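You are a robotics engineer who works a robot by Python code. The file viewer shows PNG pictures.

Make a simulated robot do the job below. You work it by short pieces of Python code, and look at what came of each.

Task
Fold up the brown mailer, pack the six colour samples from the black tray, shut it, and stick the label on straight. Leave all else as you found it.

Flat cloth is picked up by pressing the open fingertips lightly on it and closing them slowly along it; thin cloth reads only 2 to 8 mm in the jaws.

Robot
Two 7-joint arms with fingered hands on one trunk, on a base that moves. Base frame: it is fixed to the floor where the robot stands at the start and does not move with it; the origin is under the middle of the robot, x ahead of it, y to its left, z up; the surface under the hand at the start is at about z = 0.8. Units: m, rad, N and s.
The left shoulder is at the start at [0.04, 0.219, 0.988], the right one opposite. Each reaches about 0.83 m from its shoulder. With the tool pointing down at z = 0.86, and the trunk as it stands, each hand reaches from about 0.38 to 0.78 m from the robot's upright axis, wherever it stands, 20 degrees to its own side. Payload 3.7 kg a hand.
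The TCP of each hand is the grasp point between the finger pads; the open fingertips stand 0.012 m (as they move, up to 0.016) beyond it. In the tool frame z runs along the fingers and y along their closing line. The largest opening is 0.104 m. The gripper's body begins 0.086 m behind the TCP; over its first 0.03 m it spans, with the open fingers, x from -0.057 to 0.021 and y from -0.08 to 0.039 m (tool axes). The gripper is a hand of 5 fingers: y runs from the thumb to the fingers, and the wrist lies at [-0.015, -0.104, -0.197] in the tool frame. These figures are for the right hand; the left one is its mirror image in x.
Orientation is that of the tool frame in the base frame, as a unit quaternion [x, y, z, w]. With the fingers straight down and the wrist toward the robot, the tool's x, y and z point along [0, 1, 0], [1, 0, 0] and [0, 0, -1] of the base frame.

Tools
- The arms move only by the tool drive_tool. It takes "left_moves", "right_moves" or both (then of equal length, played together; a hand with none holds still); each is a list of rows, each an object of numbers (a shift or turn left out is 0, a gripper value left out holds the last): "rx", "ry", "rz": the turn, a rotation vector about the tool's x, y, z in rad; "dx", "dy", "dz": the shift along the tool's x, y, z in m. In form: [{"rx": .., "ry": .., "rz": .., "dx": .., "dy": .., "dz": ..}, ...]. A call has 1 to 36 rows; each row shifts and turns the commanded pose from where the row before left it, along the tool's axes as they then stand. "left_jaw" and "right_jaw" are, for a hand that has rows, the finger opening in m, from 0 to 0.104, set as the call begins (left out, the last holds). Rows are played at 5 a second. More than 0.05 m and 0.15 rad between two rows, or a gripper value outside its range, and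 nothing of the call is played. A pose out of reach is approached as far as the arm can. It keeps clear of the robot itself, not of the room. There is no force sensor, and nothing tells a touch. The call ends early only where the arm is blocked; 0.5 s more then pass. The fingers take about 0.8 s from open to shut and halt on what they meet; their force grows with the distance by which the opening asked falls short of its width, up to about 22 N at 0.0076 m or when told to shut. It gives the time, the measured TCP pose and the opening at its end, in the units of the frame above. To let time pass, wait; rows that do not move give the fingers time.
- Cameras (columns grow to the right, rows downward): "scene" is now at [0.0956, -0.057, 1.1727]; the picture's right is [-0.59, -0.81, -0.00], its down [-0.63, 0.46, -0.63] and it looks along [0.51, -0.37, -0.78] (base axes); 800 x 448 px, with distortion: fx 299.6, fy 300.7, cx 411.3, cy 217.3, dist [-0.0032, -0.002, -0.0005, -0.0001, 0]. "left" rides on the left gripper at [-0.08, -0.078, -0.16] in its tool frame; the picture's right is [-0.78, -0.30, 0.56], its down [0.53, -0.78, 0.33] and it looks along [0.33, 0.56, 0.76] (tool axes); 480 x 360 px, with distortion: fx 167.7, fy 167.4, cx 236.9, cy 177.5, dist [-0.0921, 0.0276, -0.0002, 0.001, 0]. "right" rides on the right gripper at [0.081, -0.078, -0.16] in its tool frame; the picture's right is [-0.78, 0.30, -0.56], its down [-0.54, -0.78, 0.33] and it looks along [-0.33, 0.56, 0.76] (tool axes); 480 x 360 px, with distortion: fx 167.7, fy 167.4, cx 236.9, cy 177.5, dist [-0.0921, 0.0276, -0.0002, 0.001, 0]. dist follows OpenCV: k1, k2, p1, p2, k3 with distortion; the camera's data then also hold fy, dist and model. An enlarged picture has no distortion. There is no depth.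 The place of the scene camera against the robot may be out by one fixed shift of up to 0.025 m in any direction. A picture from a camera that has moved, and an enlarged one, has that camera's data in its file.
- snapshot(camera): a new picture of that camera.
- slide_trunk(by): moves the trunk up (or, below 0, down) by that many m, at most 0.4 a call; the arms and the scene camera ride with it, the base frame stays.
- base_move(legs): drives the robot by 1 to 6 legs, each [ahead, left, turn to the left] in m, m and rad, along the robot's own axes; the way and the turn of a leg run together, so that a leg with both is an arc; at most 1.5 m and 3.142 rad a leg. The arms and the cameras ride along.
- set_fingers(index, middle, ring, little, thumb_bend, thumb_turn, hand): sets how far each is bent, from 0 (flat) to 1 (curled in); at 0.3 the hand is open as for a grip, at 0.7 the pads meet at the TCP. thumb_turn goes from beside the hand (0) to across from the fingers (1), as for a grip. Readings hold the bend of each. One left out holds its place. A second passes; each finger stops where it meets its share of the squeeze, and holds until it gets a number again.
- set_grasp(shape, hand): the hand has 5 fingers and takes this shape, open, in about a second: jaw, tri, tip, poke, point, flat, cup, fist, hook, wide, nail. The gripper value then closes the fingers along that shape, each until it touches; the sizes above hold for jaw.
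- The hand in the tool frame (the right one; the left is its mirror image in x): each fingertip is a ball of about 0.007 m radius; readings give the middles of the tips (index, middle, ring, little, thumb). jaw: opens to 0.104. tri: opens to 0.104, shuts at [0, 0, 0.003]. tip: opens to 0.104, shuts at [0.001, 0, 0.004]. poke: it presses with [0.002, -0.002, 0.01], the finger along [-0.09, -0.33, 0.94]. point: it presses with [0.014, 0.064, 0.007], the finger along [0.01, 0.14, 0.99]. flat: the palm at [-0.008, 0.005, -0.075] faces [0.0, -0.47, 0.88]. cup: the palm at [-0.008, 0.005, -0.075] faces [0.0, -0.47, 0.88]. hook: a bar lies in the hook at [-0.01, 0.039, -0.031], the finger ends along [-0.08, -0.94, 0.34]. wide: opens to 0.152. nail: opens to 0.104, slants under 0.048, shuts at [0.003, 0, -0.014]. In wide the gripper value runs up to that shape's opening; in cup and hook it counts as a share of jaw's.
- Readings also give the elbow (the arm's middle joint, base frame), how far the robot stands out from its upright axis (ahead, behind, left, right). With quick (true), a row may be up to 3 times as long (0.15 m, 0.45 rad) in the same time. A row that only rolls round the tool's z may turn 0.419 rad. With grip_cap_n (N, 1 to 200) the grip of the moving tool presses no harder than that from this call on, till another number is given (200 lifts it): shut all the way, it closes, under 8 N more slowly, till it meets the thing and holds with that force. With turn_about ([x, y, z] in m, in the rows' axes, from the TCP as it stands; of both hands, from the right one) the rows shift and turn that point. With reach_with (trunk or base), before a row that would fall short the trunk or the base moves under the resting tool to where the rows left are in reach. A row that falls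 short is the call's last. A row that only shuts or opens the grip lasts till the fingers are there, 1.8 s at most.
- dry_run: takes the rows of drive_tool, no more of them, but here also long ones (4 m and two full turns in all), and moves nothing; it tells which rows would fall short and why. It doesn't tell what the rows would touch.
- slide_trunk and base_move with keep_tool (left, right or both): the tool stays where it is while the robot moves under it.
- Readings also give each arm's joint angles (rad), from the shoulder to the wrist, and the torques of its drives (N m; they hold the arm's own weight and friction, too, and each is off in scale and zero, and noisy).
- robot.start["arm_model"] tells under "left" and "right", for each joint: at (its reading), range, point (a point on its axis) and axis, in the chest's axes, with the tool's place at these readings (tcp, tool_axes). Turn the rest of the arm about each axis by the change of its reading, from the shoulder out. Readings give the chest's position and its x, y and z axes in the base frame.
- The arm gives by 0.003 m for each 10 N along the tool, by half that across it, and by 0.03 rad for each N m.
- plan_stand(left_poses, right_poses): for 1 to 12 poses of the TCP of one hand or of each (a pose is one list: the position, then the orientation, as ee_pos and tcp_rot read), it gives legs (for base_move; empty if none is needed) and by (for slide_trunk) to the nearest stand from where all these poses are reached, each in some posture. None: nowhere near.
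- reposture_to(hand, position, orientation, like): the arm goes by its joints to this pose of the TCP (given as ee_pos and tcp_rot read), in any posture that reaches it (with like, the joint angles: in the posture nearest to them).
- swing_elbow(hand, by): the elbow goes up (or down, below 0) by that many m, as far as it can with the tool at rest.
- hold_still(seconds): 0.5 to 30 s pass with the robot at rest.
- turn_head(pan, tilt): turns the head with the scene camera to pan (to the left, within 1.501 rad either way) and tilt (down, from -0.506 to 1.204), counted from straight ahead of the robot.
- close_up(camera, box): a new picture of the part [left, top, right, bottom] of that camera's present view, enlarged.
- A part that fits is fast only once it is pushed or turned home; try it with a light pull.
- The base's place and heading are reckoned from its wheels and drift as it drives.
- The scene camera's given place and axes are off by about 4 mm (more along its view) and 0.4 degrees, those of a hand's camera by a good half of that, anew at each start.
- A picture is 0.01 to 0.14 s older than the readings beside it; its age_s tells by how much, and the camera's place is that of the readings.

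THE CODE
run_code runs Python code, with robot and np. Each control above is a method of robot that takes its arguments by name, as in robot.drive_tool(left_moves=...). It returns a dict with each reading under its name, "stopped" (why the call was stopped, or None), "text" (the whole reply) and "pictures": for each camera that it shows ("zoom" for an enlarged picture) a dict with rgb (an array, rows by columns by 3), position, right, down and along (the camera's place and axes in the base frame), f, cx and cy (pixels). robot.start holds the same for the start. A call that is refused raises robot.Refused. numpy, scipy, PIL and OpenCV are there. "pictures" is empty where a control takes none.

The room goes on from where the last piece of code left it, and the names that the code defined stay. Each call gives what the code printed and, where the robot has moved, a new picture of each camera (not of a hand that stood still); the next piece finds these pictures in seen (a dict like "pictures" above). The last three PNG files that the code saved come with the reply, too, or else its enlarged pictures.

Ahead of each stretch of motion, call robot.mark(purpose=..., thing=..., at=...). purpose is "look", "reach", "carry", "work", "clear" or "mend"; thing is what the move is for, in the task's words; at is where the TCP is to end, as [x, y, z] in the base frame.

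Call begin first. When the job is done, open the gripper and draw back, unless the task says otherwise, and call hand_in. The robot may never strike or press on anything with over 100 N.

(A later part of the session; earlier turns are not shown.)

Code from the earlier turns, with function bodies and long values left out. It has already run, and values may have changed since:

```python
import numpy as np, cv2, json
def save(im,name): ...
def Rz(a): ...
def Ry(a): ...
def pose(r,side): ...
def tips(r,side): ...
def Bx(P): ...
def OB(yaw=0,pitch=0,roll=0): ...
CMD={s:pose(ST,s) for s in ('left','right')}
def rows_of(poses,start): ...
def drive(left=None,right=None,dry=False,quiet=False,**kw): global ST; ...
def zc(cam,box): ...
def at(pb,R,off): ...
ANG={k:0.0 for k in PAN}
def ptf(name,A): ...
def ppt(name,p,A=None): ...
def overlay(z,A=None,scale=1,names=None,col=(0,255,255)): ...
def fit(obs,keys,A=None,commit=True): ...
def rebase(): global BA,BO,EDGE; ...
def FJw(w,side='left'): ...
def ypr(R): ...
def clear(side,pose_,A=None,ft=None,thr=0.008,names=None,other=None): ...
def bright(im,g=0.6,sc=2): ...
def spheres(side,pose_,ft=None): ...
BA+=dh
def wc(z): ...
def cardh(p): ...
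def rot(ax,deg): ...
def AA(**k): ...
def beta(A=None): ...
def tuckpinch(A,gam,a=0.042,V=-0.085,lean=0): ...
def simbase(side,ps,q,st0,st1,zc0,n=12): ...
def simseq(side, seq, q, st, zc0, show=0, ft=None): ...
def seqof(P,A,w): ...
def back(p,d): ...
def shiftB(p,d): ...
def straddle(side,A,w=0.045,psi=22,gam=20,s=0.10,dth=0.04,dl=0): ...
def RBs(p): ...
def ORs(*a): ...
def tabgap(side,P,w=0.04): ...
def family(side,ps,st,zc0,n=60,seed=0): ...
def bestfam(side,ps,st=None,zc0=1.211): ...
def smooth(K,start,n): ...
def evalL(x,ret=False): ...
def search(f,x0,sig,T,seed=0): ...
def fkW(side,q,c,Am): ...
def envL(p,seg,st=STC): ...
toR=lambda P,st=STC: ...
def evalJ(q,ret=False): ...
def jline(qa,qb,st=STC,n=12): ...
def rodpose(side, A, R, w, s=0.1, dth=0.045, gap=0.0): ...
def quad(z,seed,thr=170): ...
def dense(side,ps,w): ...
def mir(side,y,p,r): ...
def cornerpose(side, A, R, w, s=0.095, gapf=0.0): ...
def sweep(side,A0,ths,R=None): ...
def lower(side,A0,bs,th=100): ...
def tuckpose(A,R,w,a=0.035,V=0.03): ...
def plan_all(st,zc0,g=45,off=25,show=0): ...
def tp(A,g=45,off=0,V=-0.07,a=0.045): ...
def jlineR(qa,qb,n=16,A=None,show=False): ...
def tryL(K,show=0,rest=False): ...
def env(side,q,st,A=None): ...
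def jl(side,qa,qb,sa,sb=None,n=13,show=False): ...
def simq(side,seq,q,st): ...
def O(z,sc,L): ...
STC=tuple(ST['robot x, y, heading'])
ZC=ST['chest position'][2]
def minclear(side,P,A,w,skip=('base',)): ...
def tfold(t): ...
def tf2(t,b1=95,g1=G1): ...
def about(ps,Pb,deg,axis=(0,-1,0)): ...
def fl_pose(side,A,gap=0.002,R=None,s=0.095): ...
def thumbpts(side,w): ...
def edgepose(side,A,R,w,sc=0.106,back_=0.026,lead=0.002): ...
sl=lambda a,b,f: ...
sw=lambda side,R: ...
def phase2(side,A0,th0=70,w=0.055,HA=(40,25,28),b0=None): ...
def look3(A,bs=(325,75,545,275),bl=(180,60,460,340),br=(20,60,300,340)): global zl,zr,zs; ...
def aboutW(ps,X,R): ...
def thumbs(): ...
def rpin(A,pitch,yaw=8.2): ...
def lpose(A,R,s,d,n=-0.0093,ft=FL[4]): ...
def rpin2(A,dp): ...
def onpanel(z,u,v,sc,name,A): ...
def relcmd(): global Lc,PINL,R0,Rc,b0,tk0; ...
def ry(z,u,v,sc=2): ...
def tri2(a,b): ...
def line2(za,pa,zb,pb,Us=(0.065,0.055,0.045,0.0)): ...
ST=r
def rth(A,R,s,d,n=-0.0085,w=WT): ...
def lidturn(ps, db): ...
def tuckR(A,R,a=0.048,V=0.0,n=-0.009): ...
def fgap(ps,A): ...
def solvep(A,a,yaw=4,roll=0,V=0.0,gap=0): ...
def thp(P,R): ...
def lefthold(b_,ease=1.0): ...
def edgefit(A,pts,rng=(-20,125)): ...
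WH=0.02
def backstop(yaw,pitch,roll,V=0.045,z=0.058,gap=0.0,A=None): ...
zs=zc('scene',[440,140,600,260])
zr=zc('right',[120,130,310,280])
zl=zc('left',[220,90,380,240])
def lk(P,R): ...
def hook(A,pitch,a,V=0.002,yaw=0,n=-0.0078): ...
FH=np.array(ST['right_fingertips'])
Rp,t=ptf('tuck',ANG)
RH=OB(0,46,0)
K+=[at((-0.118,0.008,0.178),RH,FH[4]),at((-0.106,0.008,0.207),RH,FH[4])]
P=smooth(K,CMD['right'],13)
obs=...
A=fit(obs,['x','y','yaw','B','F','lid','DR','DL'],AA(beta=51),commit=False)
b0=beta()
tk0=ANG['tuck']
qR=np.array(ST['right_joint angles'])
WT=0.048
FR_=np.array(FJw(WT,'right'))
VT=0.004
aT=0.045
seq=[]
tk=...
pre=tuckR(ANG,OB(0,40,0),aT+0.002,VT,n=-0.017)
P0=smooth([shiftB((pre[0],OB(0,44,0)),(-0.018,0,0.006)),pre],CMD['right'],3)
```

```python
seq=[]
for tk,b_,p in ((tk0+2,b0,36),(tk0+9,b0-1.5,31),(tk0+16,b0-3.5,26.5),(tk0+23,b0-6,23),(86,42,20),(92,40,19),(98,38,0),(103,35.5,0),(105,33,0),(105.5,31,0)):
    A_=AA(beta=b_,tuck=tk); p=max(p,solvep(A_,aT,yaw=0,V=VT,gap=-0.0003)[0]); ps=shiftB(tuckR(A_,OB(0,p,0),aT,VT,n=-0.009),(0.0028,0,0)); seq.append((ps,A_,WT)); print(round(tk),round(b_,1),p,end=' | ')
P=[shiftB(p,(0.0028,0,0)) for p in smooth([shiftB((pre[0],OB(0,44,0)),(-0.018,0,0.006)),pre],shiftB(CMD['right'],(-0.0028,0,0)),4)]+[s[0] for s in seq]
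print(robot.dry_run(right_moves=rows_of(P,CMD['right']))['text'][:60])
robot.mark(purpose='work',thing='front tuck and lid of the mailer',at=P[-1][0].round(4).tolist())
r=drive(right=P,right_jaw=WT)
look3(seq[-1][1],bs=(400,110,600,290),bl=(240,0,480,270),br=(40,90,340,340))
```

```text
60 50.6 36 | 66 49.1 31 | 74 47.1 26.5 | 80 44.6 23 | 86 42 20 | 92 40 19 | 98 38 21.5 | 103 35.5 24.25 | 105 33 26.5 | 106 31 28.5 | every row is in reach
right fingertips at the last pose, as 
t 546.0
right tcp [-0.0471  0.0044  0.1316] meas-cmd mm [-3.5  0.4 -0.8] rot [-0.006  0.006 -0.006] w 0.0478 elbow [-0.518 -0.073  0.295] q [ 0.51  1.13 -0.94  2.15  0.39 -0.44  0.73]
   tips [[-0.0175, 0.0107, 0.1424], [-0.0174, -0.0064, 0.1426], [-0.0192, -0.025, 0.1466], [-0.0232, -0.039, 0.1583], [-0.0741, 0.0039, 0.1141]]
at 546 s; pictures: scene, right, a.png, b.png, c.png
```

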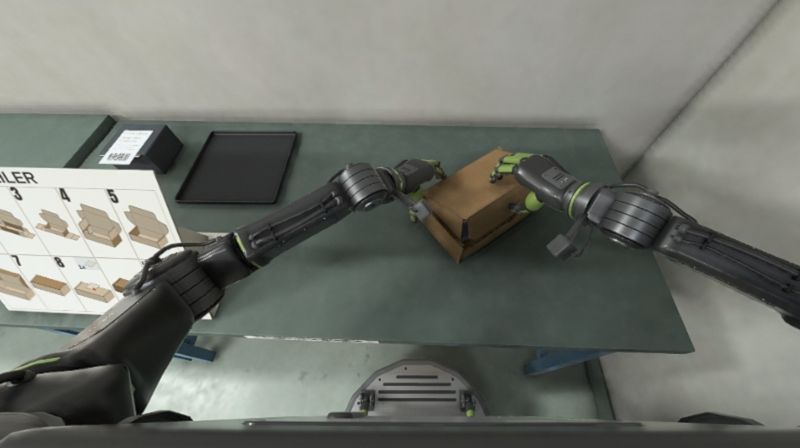

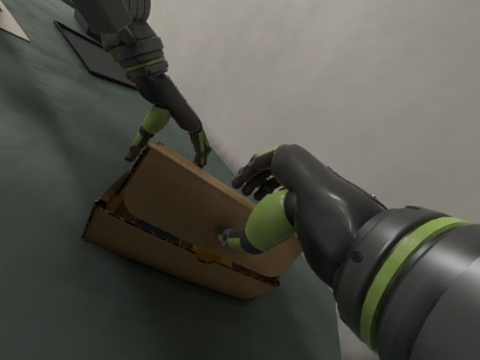

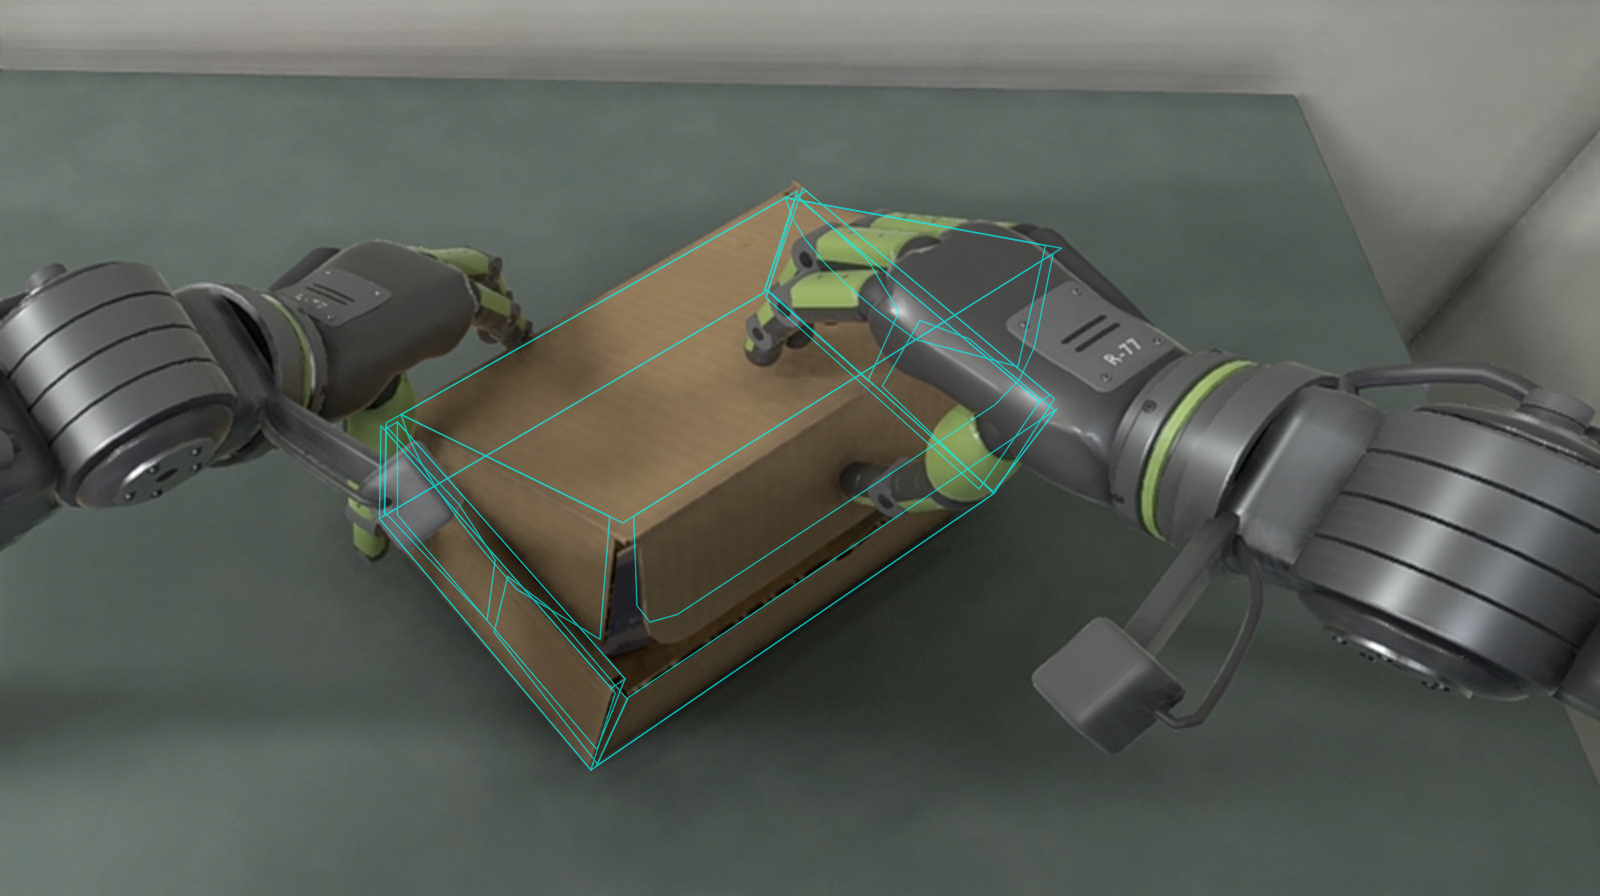

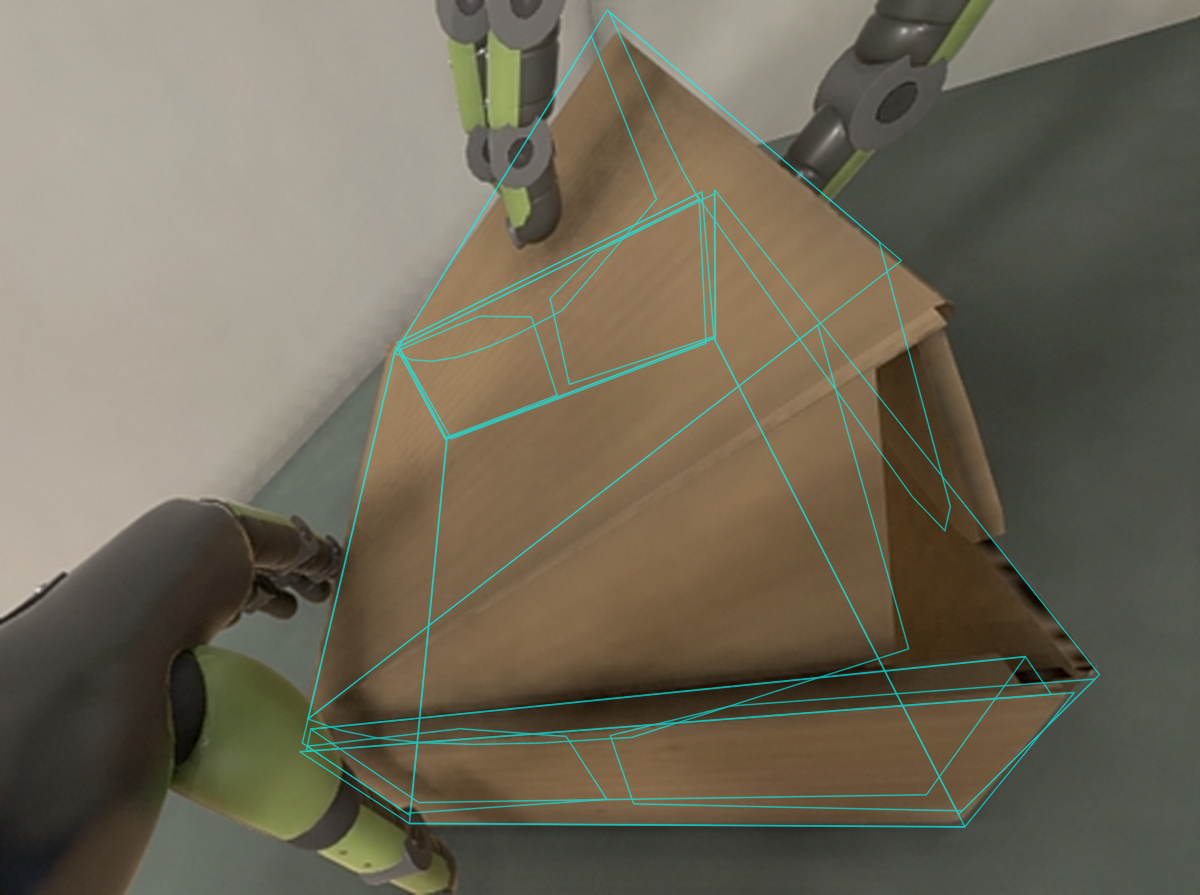

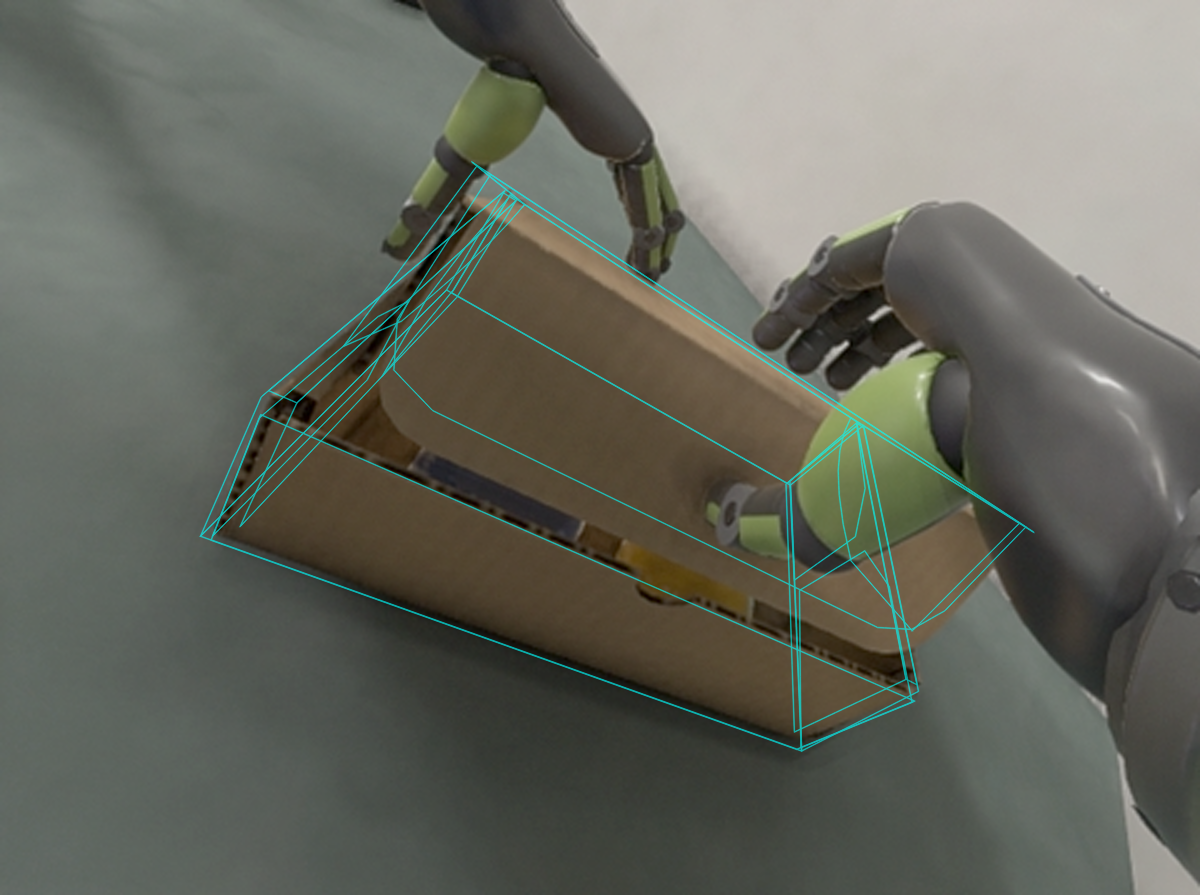

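```python
obs=O(zs,2,[(618,541,'lid',(0.3065,0.115)),(624,694,'F',(-0.1525,0.123)),(593,768,'base',(-0.079,0.126)),(795,181,'B',(0.1525,-0.123))])+O(zl,2.5,[(941,313,'lid',(0.3065,0.115)),(618,33,'lid',(0.3065,-0.115)),(1096,676,'F',(-0.1525,0.123)),(963,826,'base',(-0.079,0.126)),(391,345,'B',(0.1525,-0.123))])+O(zr,2.5,[(464,199,'lid',(0.3065,0.115)),(266,417,'F',(-0.1525,0.123)),(912,692,'F',(-0.1525,-0.123)),(213,535,'base',(-0.079,0.126)),(800,740,'base',(-0.079,-0.126))])
A=fit(obs,['x','y','yaw','B','F','lid'],AA(beta=28),commit=False); print(beta(A))
tk=edgefit(A,[(zs,740,604,2),(zs,820,549,2),(zr,500,485,2.5),(zr,600,533,2.5),(zr,800,623,2.5)]); print(tk); A['tuck']=tk[0]
ANG.update(A); rebase(); b0=beta(); tk0=ANG['tuck']; FR_=np.array(ST['right_fingertips']); HG=ppt('lid',(0.1525,0))
Rp,t=ptf('tuck',ANG); print(((Bx(tips(ST,'right'))-t)@Rp-[0.3065,0,0]).round(4).tolist()[4],((Bx(CMD['right'][0]+CMD['right'][1]@FR_[4])-t)@Rp-[0.3065,0,0]).round(4)); print(fgap(pose(ST,'right'),ANG))
print('edge',ppt('tuck',(0.374,0)),'wall',ppt('F',(-0.1525,0)),FR_.tolist())
save(overlay(dict(zl,rgb=bright(zl['rgb'],0.7,1)),ANG,scale=2.5),'b.png'); save(overlay(dict(zr,rgb=bright(zr['rgb'],0.7,1)),ANG,scale=2.5),'c.png')
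```

```text
{'x': 0.0019, 'y': -0.0004, 'yaw': 0.4, 'B': 89.4, 'F': 86.7, 'lid': 63.2} res mm [2.9 1.3 1.3 2.9 1.4 0.9 1.4 1.2 1.8 2.4 1.  1.2 1.7 2. ]
27.365242594930223
(np.float64(97.0), array([ 0.5,  0.2, -0.4,  0.3,  0.2]))
frame [ 0.4619 -0.3937  0.8   ] 30.637677637432056 edge -0.1327348258285088
[0.0379, 0.0048, -0.0061] [ 0.0361  0.0043 -0.003 ]
(np.float64(0.004714452883932608), 'tip0', array([[-0.0358,  0.0112, -0.0127],
       [-0.0358, -0.0059, -0.0129],
       [-0.0322, -0.0244, -0.0156],
       [-0.0232, -0.0384, -0.0241],
       [ 0.0015,  0.0048,  0.0384]]))
edge [-0.0805  0.      0.0843] wall [-0.0832  0.      0.0767] [[0.0064, 0.0312, 0.0044], [-0.0107, 0.0315, 0.0044], [-0.0293, 0.0318, 0.0002], [-0.0434, 0.0338, -0.0119], [-0.0006, -0.032, 0.0027]]
at 546 s; pictures: b.png, c.png
```

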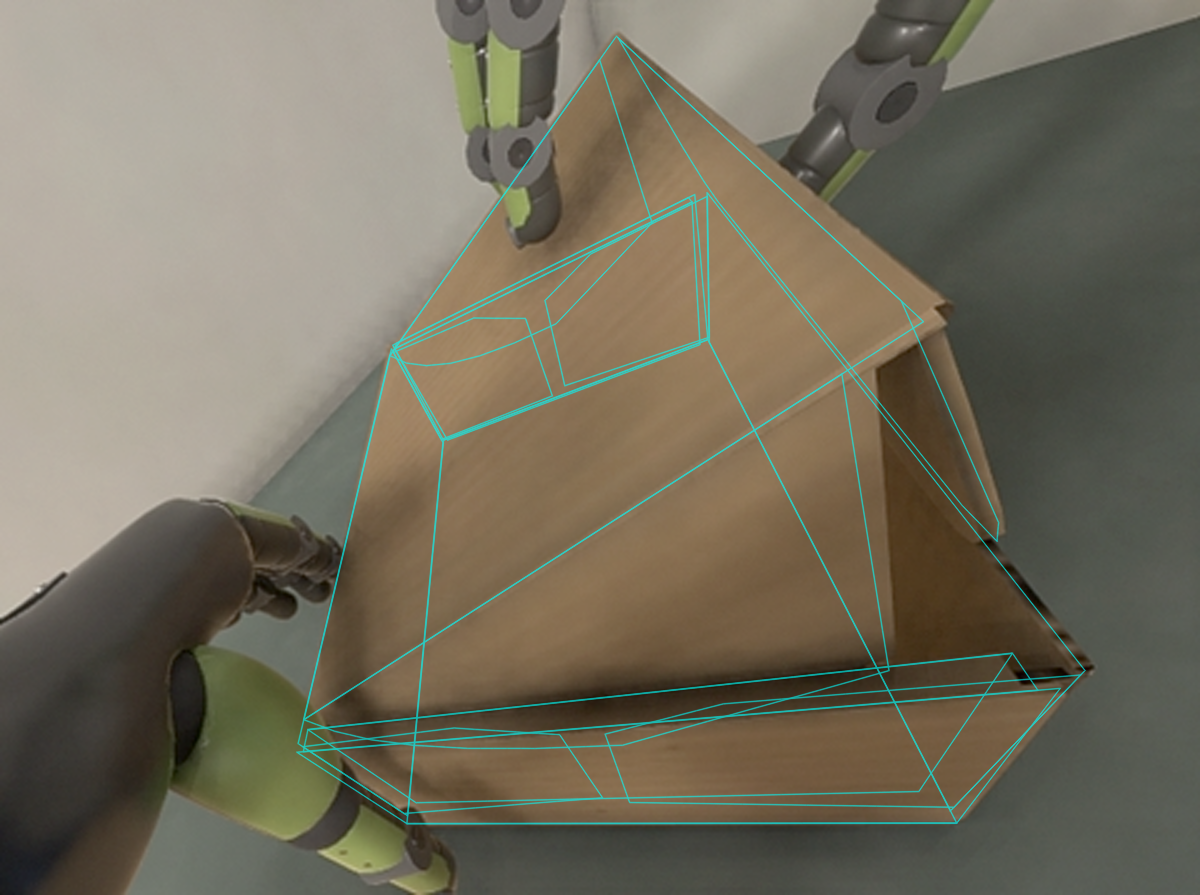

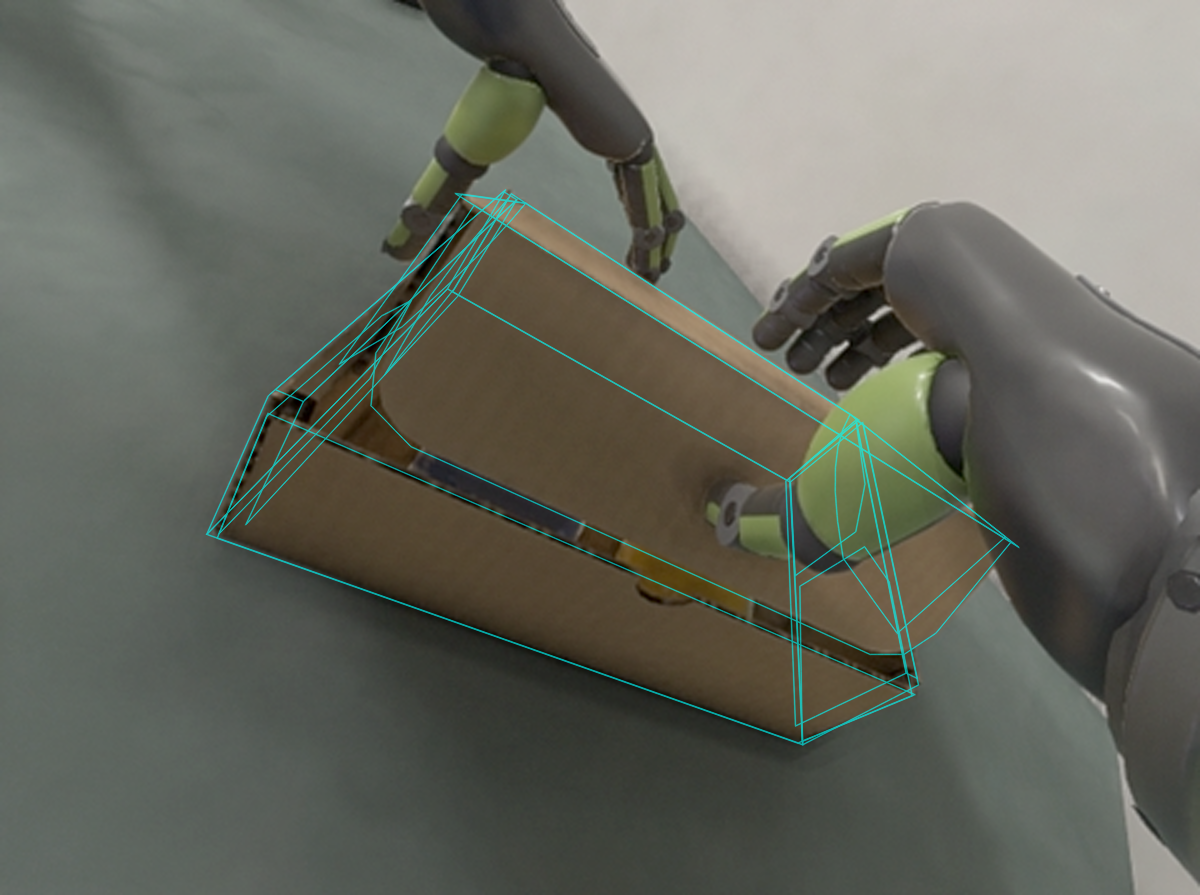

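```python
print(ypr(CMD['right'][1])); yw=ypr(CMD['right'][1])[0]; seq=[]
for tk,b_ in ((100.5,b0),(104.5,b0-0.3),(105,b0-2),(104.5,b0-4.3),(103.5,b0-6.6),(102.5,19)):
    A_=AA(beta=b_,tuck=tk); best=None
    for p in np.arange(40,5,-0.25):
        ps=tuckR(A_,OB(yw,p,0),0.0365,0.0043,n=-0.0025); g,n,T=fgap(shiftB(ps,(-0.0035,0.0004,-0.0008)),A_)
        if g<0: break
    if not seq: p=(p+28.5)/2; ps=tuckR(A_,OB(yw,p,0),0.0365,0.0043,n=-0.0025)
    seq.append((ps,A_,WT)); print(tk,round(b_,1),p,clear('right',shiftB(ps,(-0.0035,0.0004,-0.0008)),A_,FR_,thr=0.008),ppt('tuck',(0.374,0),A_).round(4))
print(simseq('right',seq,np.array(ST['right_joint angles']),STC,ZC))
robot.mark(purpose='work',thing='front tuck and lid of the mailer',at=seq[-1][0][0].round(4).tolist())
r=drive(right=[s[0] for s in seq])
look3(seq[-1][1],bs=(400,110,600,290),bl=(240,0,480,270),br=(40,90,340,340))
```

```text
[-0.4 28.5  0. ]
100.5 27.4 25.0 {'lid': ('tip0', 2), 'tuck': ('tip4', -3)} [-0.0766  0.      0.083 ]
104.5 27.1 21.25 {'lid': ('tip0', 0), 'tuck': ('tip4', -3)} [-0.0721  0.      0.081 ]
105 25.4 22.75 {'lid': ('tip0', 0), 'tuck': ('tip4', -3)} [-0.0715  0.      0.0764]
104.5 23.1 25.0 {'lid': ('tip0', 0), 'tuck': ('tip4', -3)} [-0.072   0.      0.0704]
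103.5 20.8 27.5 {'lid': ('tip0', 0), 'tuck': ('tip4', -3)} [-0.0728  0.      0.0644]
102.5 19 29.25 {'F': ('tip4', 6), 'lid': ('tip0', 0), 'tuck': ('tip4', -3)} [-0.0735  0.      0.0599]
(array([ 0.4423,  1.0979, -0.9231,  2.0839,  0.3036, -0.3714,  0.7527]), 'err 0.0000 marg 0.39 card 0.548 cab 0.170 lid 0.149 table 0.185 sw 0.33 dq 0.11')
t 547.7
right tcp [-0.0499  0.0048  0.1092] meas-cmd mm [-4.1  0.1  0.3] rot [-0.001  0.006 -0.002] w 0.0474 elbow [-0.519 -0.065  0.285] q [ 0.45  1.11 -0.93  2.1   0.28 -0.38  0.78]
   tips [[-0.0204, 0.0109, 0.1204], [-0.0203, -0.0062, 0.1206], [-0.0223, -0.0248, 0.1244], [-0.0265, -0.0388, 0.136], [-0.0767, 0.0044, 0.0914]]
at 548 s; pictures: scene, right, a.png, b.png, c.png
```

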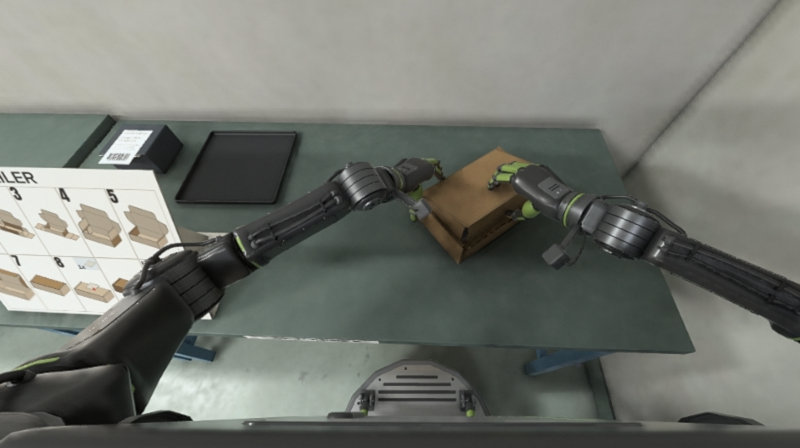

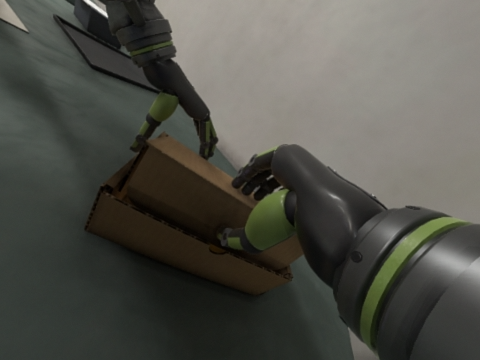

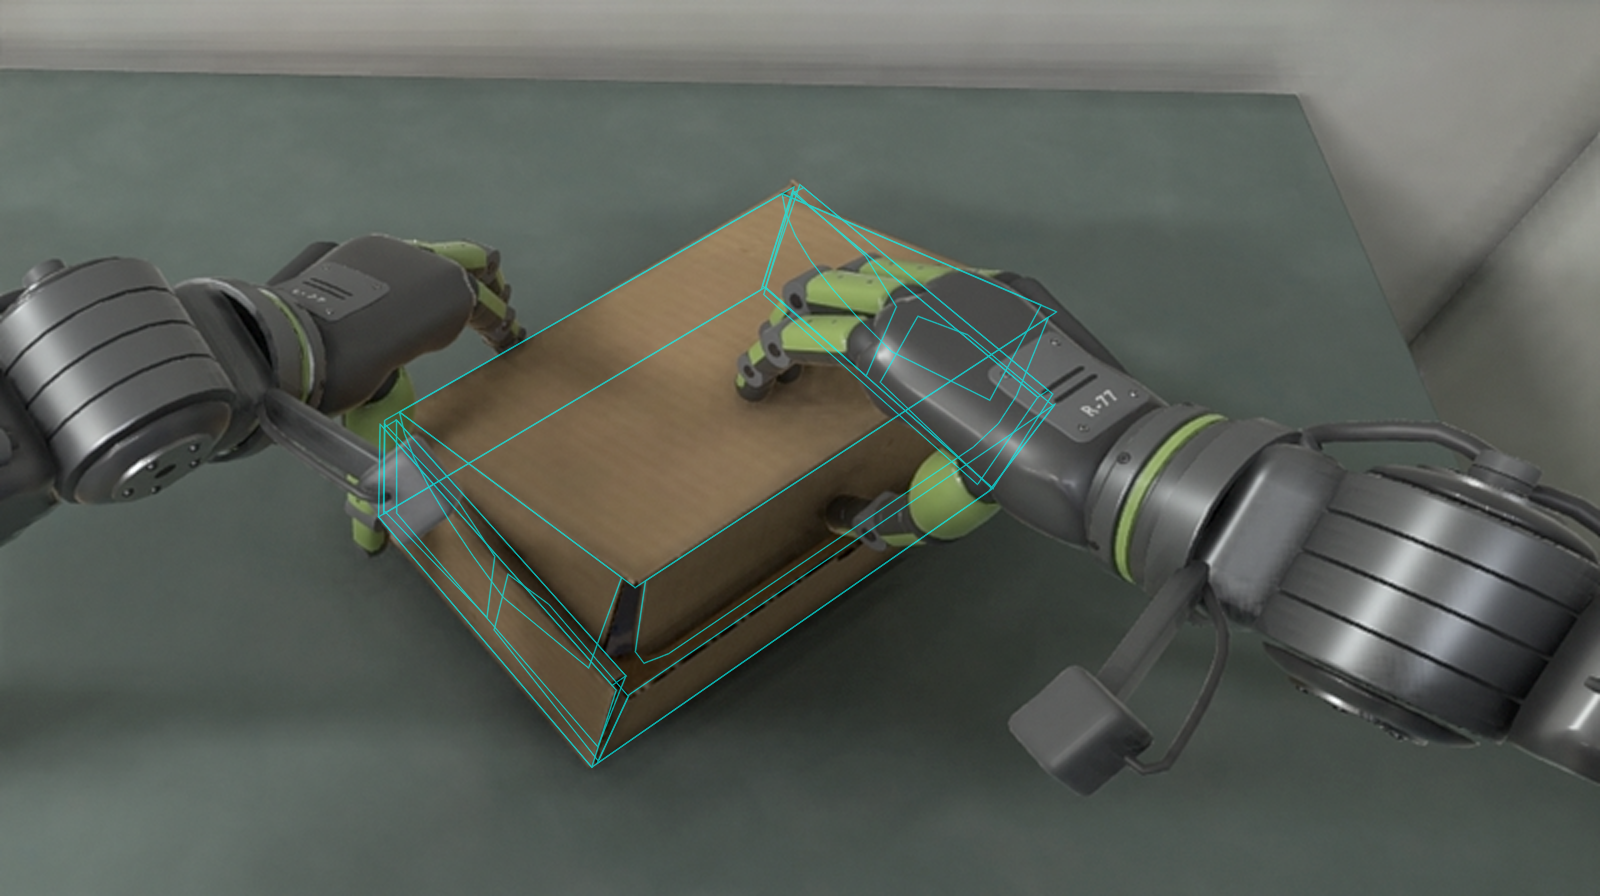

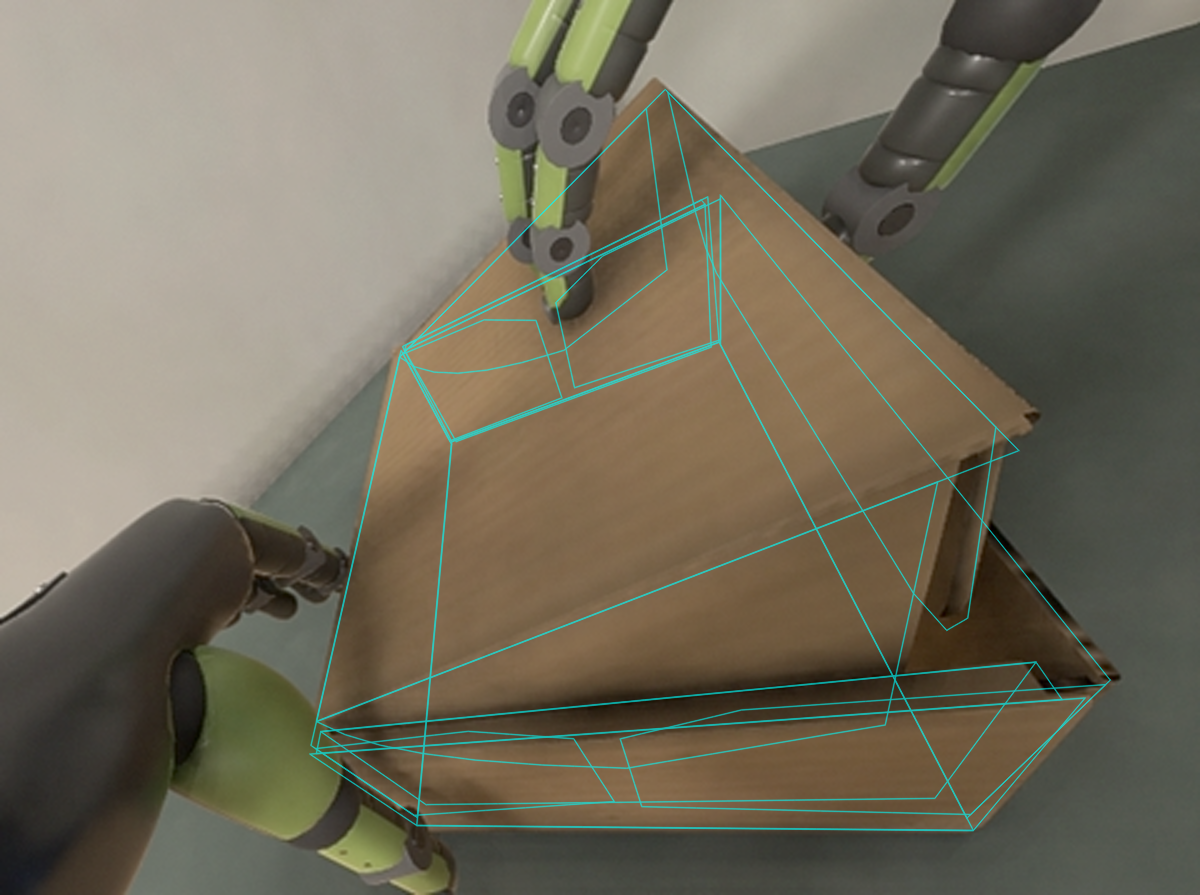

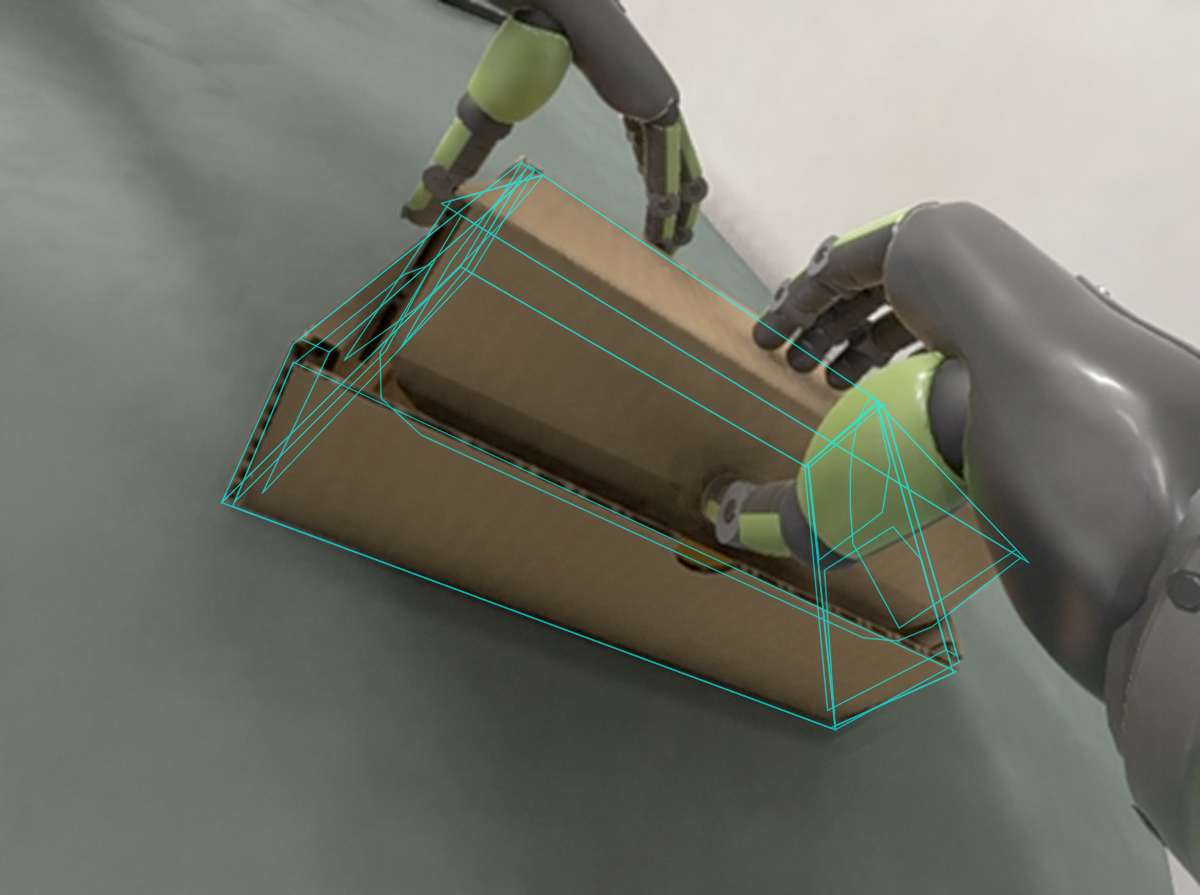

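```python
ANG.update(AA(beta=19.5,tuck=103)); b0=beta(); p0,R0=CMD['right']; FR_=np.array(ST['right_fingertips']); Xr=p0+R0@FR_[:2].mean(0); pit0=ypr(R0)[1]; SR=[]
for b_,p in ((18,23.5),(15,17.5),(11.5,12),(8,7),(4.5,2.5),(1.5,-1),(-0.5,-3),(-1.5,-4)):
    X=lidturn((Xr,np.eye(3)),b0-b_)[0]+Rz(BA)@np.array([-0.002*(b0-b_)/21,0,0]); R=Rz(BA)@Ry(pit0-p)@Rz(-BA)@R0; pp=(X-R@FR_[:2].mean(0),R); A_=AA(beta=max(b_,0),tuck=86+max(b_,0)*0.5); SR.append((pp,A_,WT))
    print(b_,ypr(R),Bx(pp[0]+R@FR_[4]).round(3),Bx(X).round(4),clear('right',shiftB(pp,(-0.003,0,0.002)),A_,FR_,thr=0.008,other=spheres('left',pose(ST,'left'))))
print(simseq('right',SR,np.array(ST['right_joint angles']),STC,ZC,2))
print(robot.dry_run(right_moves=rows_of([s[0] for s in SR],CMD['right']))['text'][:60])
```

```text
18 [-0.4 23.6 -0. ] [-0.076  0.004  0.094] [-0.0176  0.0024  0.1179] {'lid': ('tip0', 2), 'tuck': ('tip4', -3)}
15 [-0.4 17.6 -0.1] [-0.081  0.004  0.095] [-0.0199  0.0024  0.1127] {'lid': ('tip0', 2), 'tuck': ('tip4', 2)}
11.5 [-0.4 12.1 -0.1] [-0.085  0.004  0.095] [-0.0223  0.0024  0.1066] {'lid': ('tip0', 2), 'tuck': ('tip4', 5)}
8 [-0.4  7.1 -0.2] [-0.087  0.004  0.094] [-0.0242  0.0024  0.1004] {'lid': ('tip0', 2)}
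4.5 [-0.4  2.6 -0.2] [-0.089  0.004  0.093] [-0.0258  0.0024  0.094 ] {'lid': ('tip0', 3)}
1.5 [-0.3 -0.9 -0.2] [-0.09   0.004  0.091] [-0.0269  0.0024  0.0886] {'lid': ('tip0', 3)}
-0.5 [-0.3 -2.9 -0.2] [-0.091  0.004  0.09 ] [-0.0274  0.0024  0.0849] {'lid': ('tip0', 2)}
-1.5 [-0.3 -3.9 -0.2] [-0.091  0.004  0.089] [-0.0276  0.0024  0.0831] {'lid': ('tip0', 0)}
0 e0.000 m0.41 card0.552 cab0.171 lid0.153 tab0.203 sw0.34 dq0.17 el [ 0.07 -0.72  1.1 ] [ 0.61  1.12 -1.06  2.1   0.45 -0.47  0.7 ]
2 e0.000 m0.43 card0.544 cab0.171 lid0.164 tab0.230 sw0.34 dq0.12 el [ 0.1  -0.71  1.11] [ 0.82  1.09 -1.19  2.09  0.73 -0.69  0.55]
4 e0.000 m0.48 card0.529 cab0.171 lid0.177 tab0.244 sw0.36 dq0.09 el [ 0.12 -0.7   1.11] [ 0.93  1.02 -1.24  2.03  0.88 -0.88  0.47]
6 e0.000 m0.53 card0.519 cab0.171 lid0.184 tab0.248 sw0.37 dq0.04 el [ 0.14 -0.69  1.11] [ 0.97  0.97 -1.26  1.99  0.95 -0.98  0.44]
7 e0.000 m0.54 card0.517 cab0.171 lid0.183 tab0.249 sw0.37 dq0.02 el [ 0.14 -0.69  1.11] [ 0.98  0.96 -1.26  1.98  0.96 -1.    0.43]
(array([ 0.9798,  0.9604, -1.2607,  1.9776,  0.9615, -0.9962,  0.4338]), 'err 0.0001 marg 0.41 card 0.517 cab 0.171 lid 0.153 table 0.203 sw 0.34 dq 0.17')
every row is in reach
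right fingertips at the last pose, as
at 548 s; pictures: scene
```

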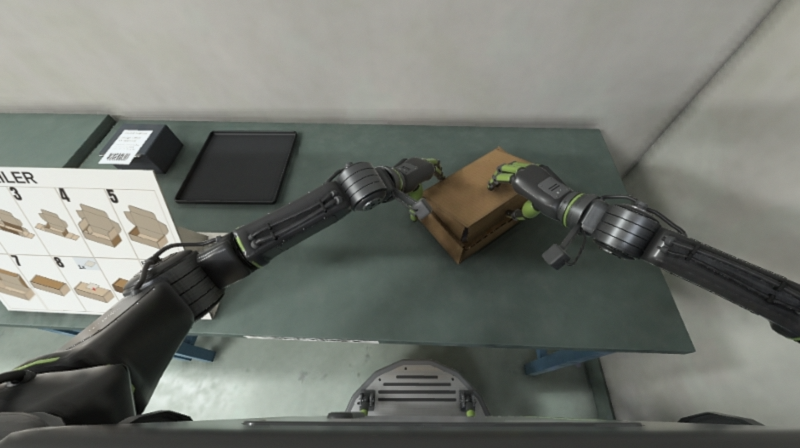

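```python
tR0=np.array(ST['right_joint torques'])
robot.mark(purpose='work',thing='lid of the mailer',at=SR[-1][0][0].round(4).tolist())
r=drive(right=[s[0] for s in SR])
look3(AA(beta=0,tuck=86),bs=(400,110,600,290),bl=(200,20,480,290),br=(60,90,360,340))
```

```text
t 549.9
right tcp [-0.0615  0.0049  0.0904] meas-cmd mm [-2.9  0.2  0.8] rot [-0.002  0.002  0.001] w 0.047 elbow [-0.434 -0.091  0.309] q [ 0.95  0.96 -1.22  1.99  0.95 -1.02  0.43]
   tips [[-0.0319, 0.0104, 0.0845], [-0.0304, -0.006, 0.0839], [-0.0305, -0.0235, 0.0885], [-0.028, -0.0372, 0.0997], [-0.0936, 0.0044, 0.09]]
at 550 s; pictures: scene, right, a.png, b.png, c.png
```

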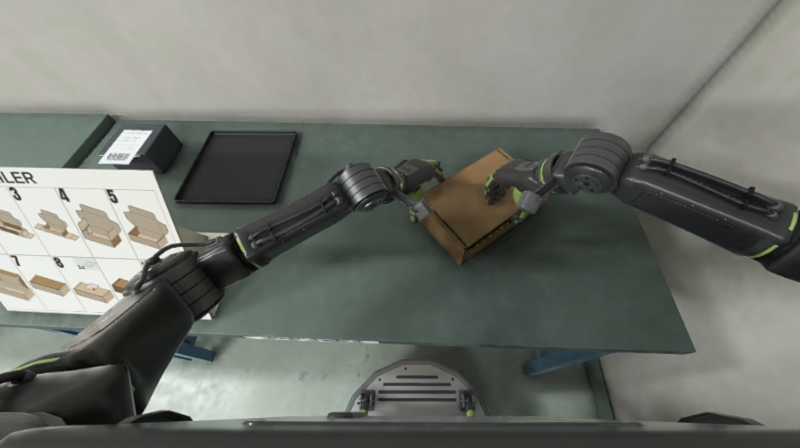

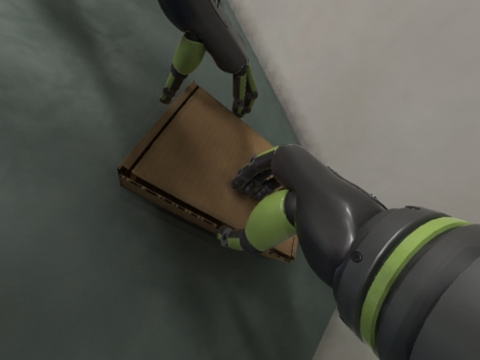

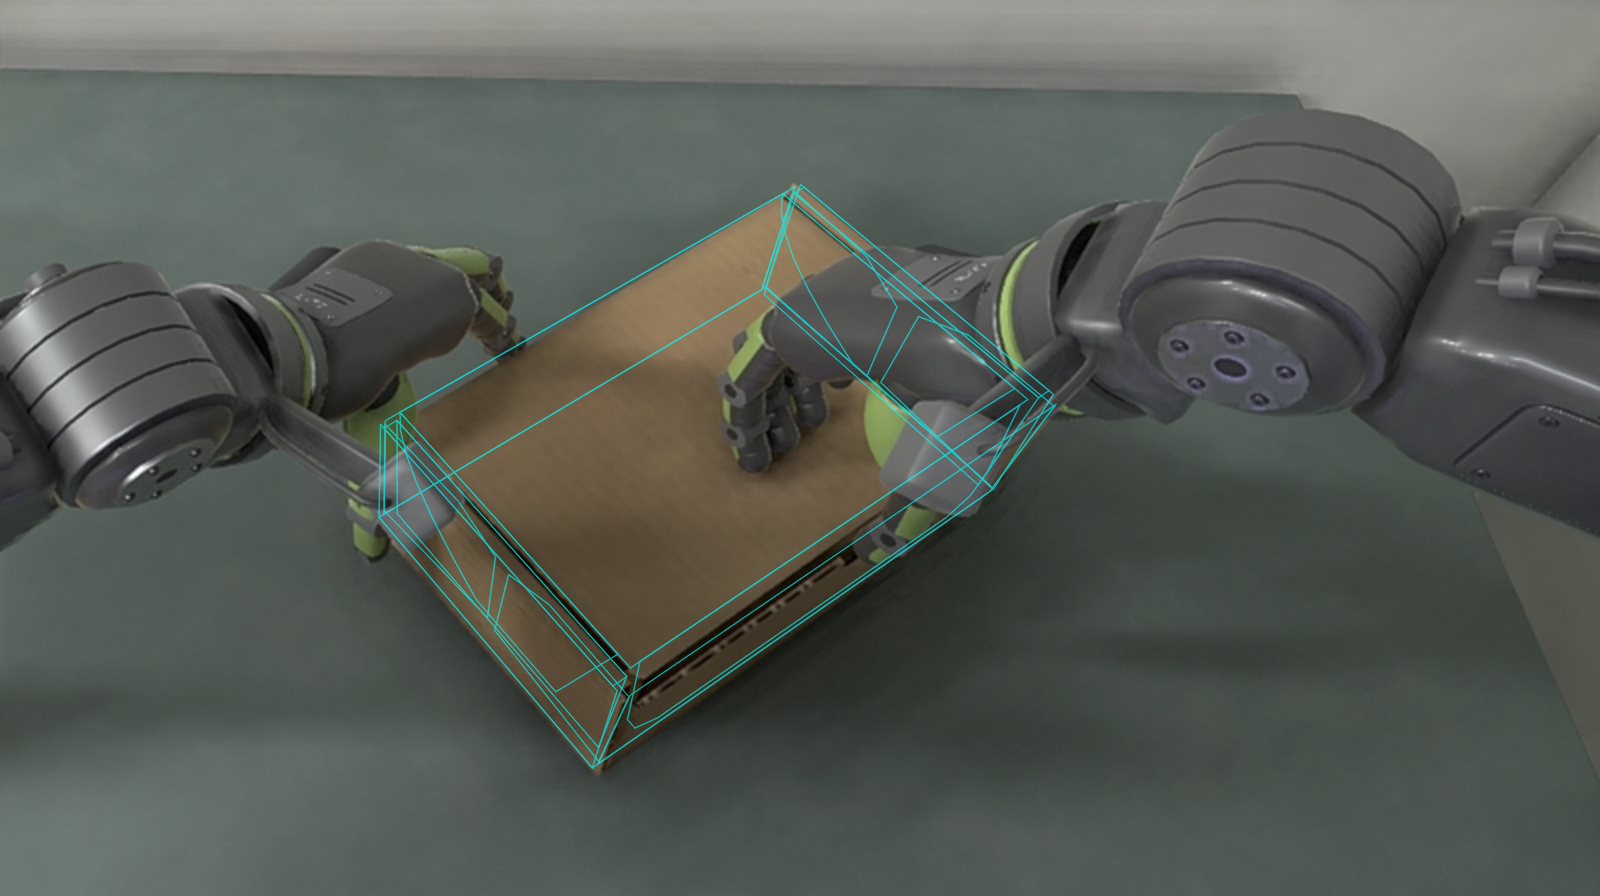

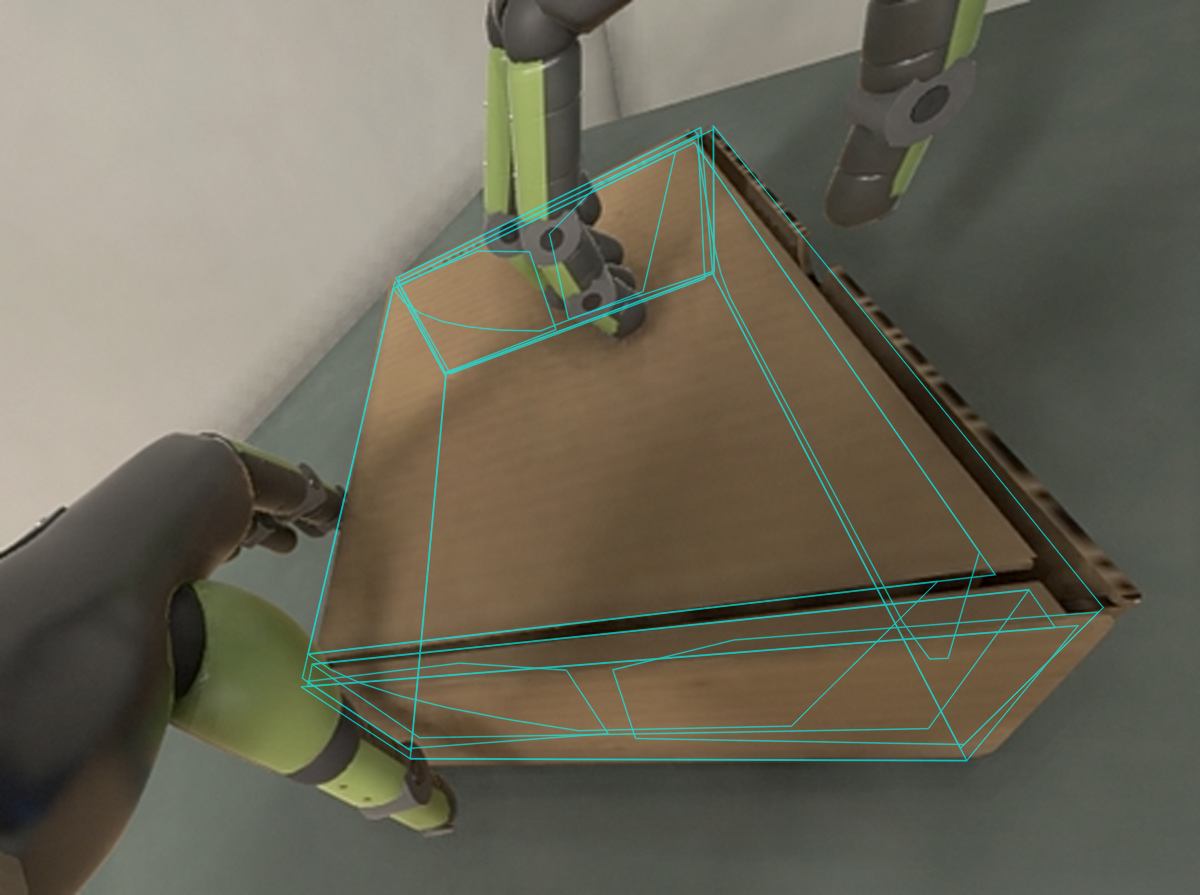

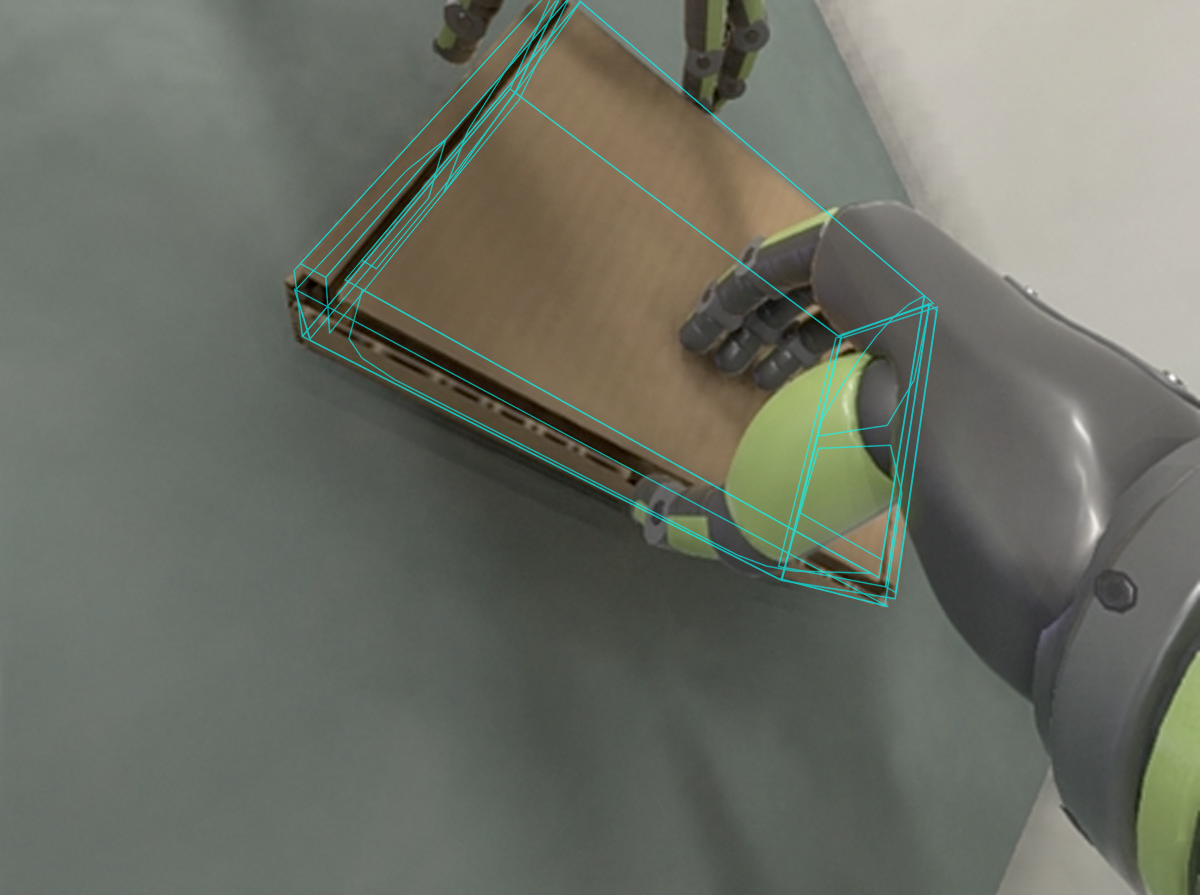

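```python
z1=zc('left',[380,170,480,245]); save(bright(z1['rgb'],0.6,2),'a.png')
z2=zc('right',[105,150,165,195]); save(bright(z2['rgb'],0.6,2),'b.png')
z3=zc('scene',[445,232,485,270]); save(bright(z3['rgb'],0.6,1.2),'c.png')
```

```text
at 550 s; pictures: a.png, b.png, c.png
```

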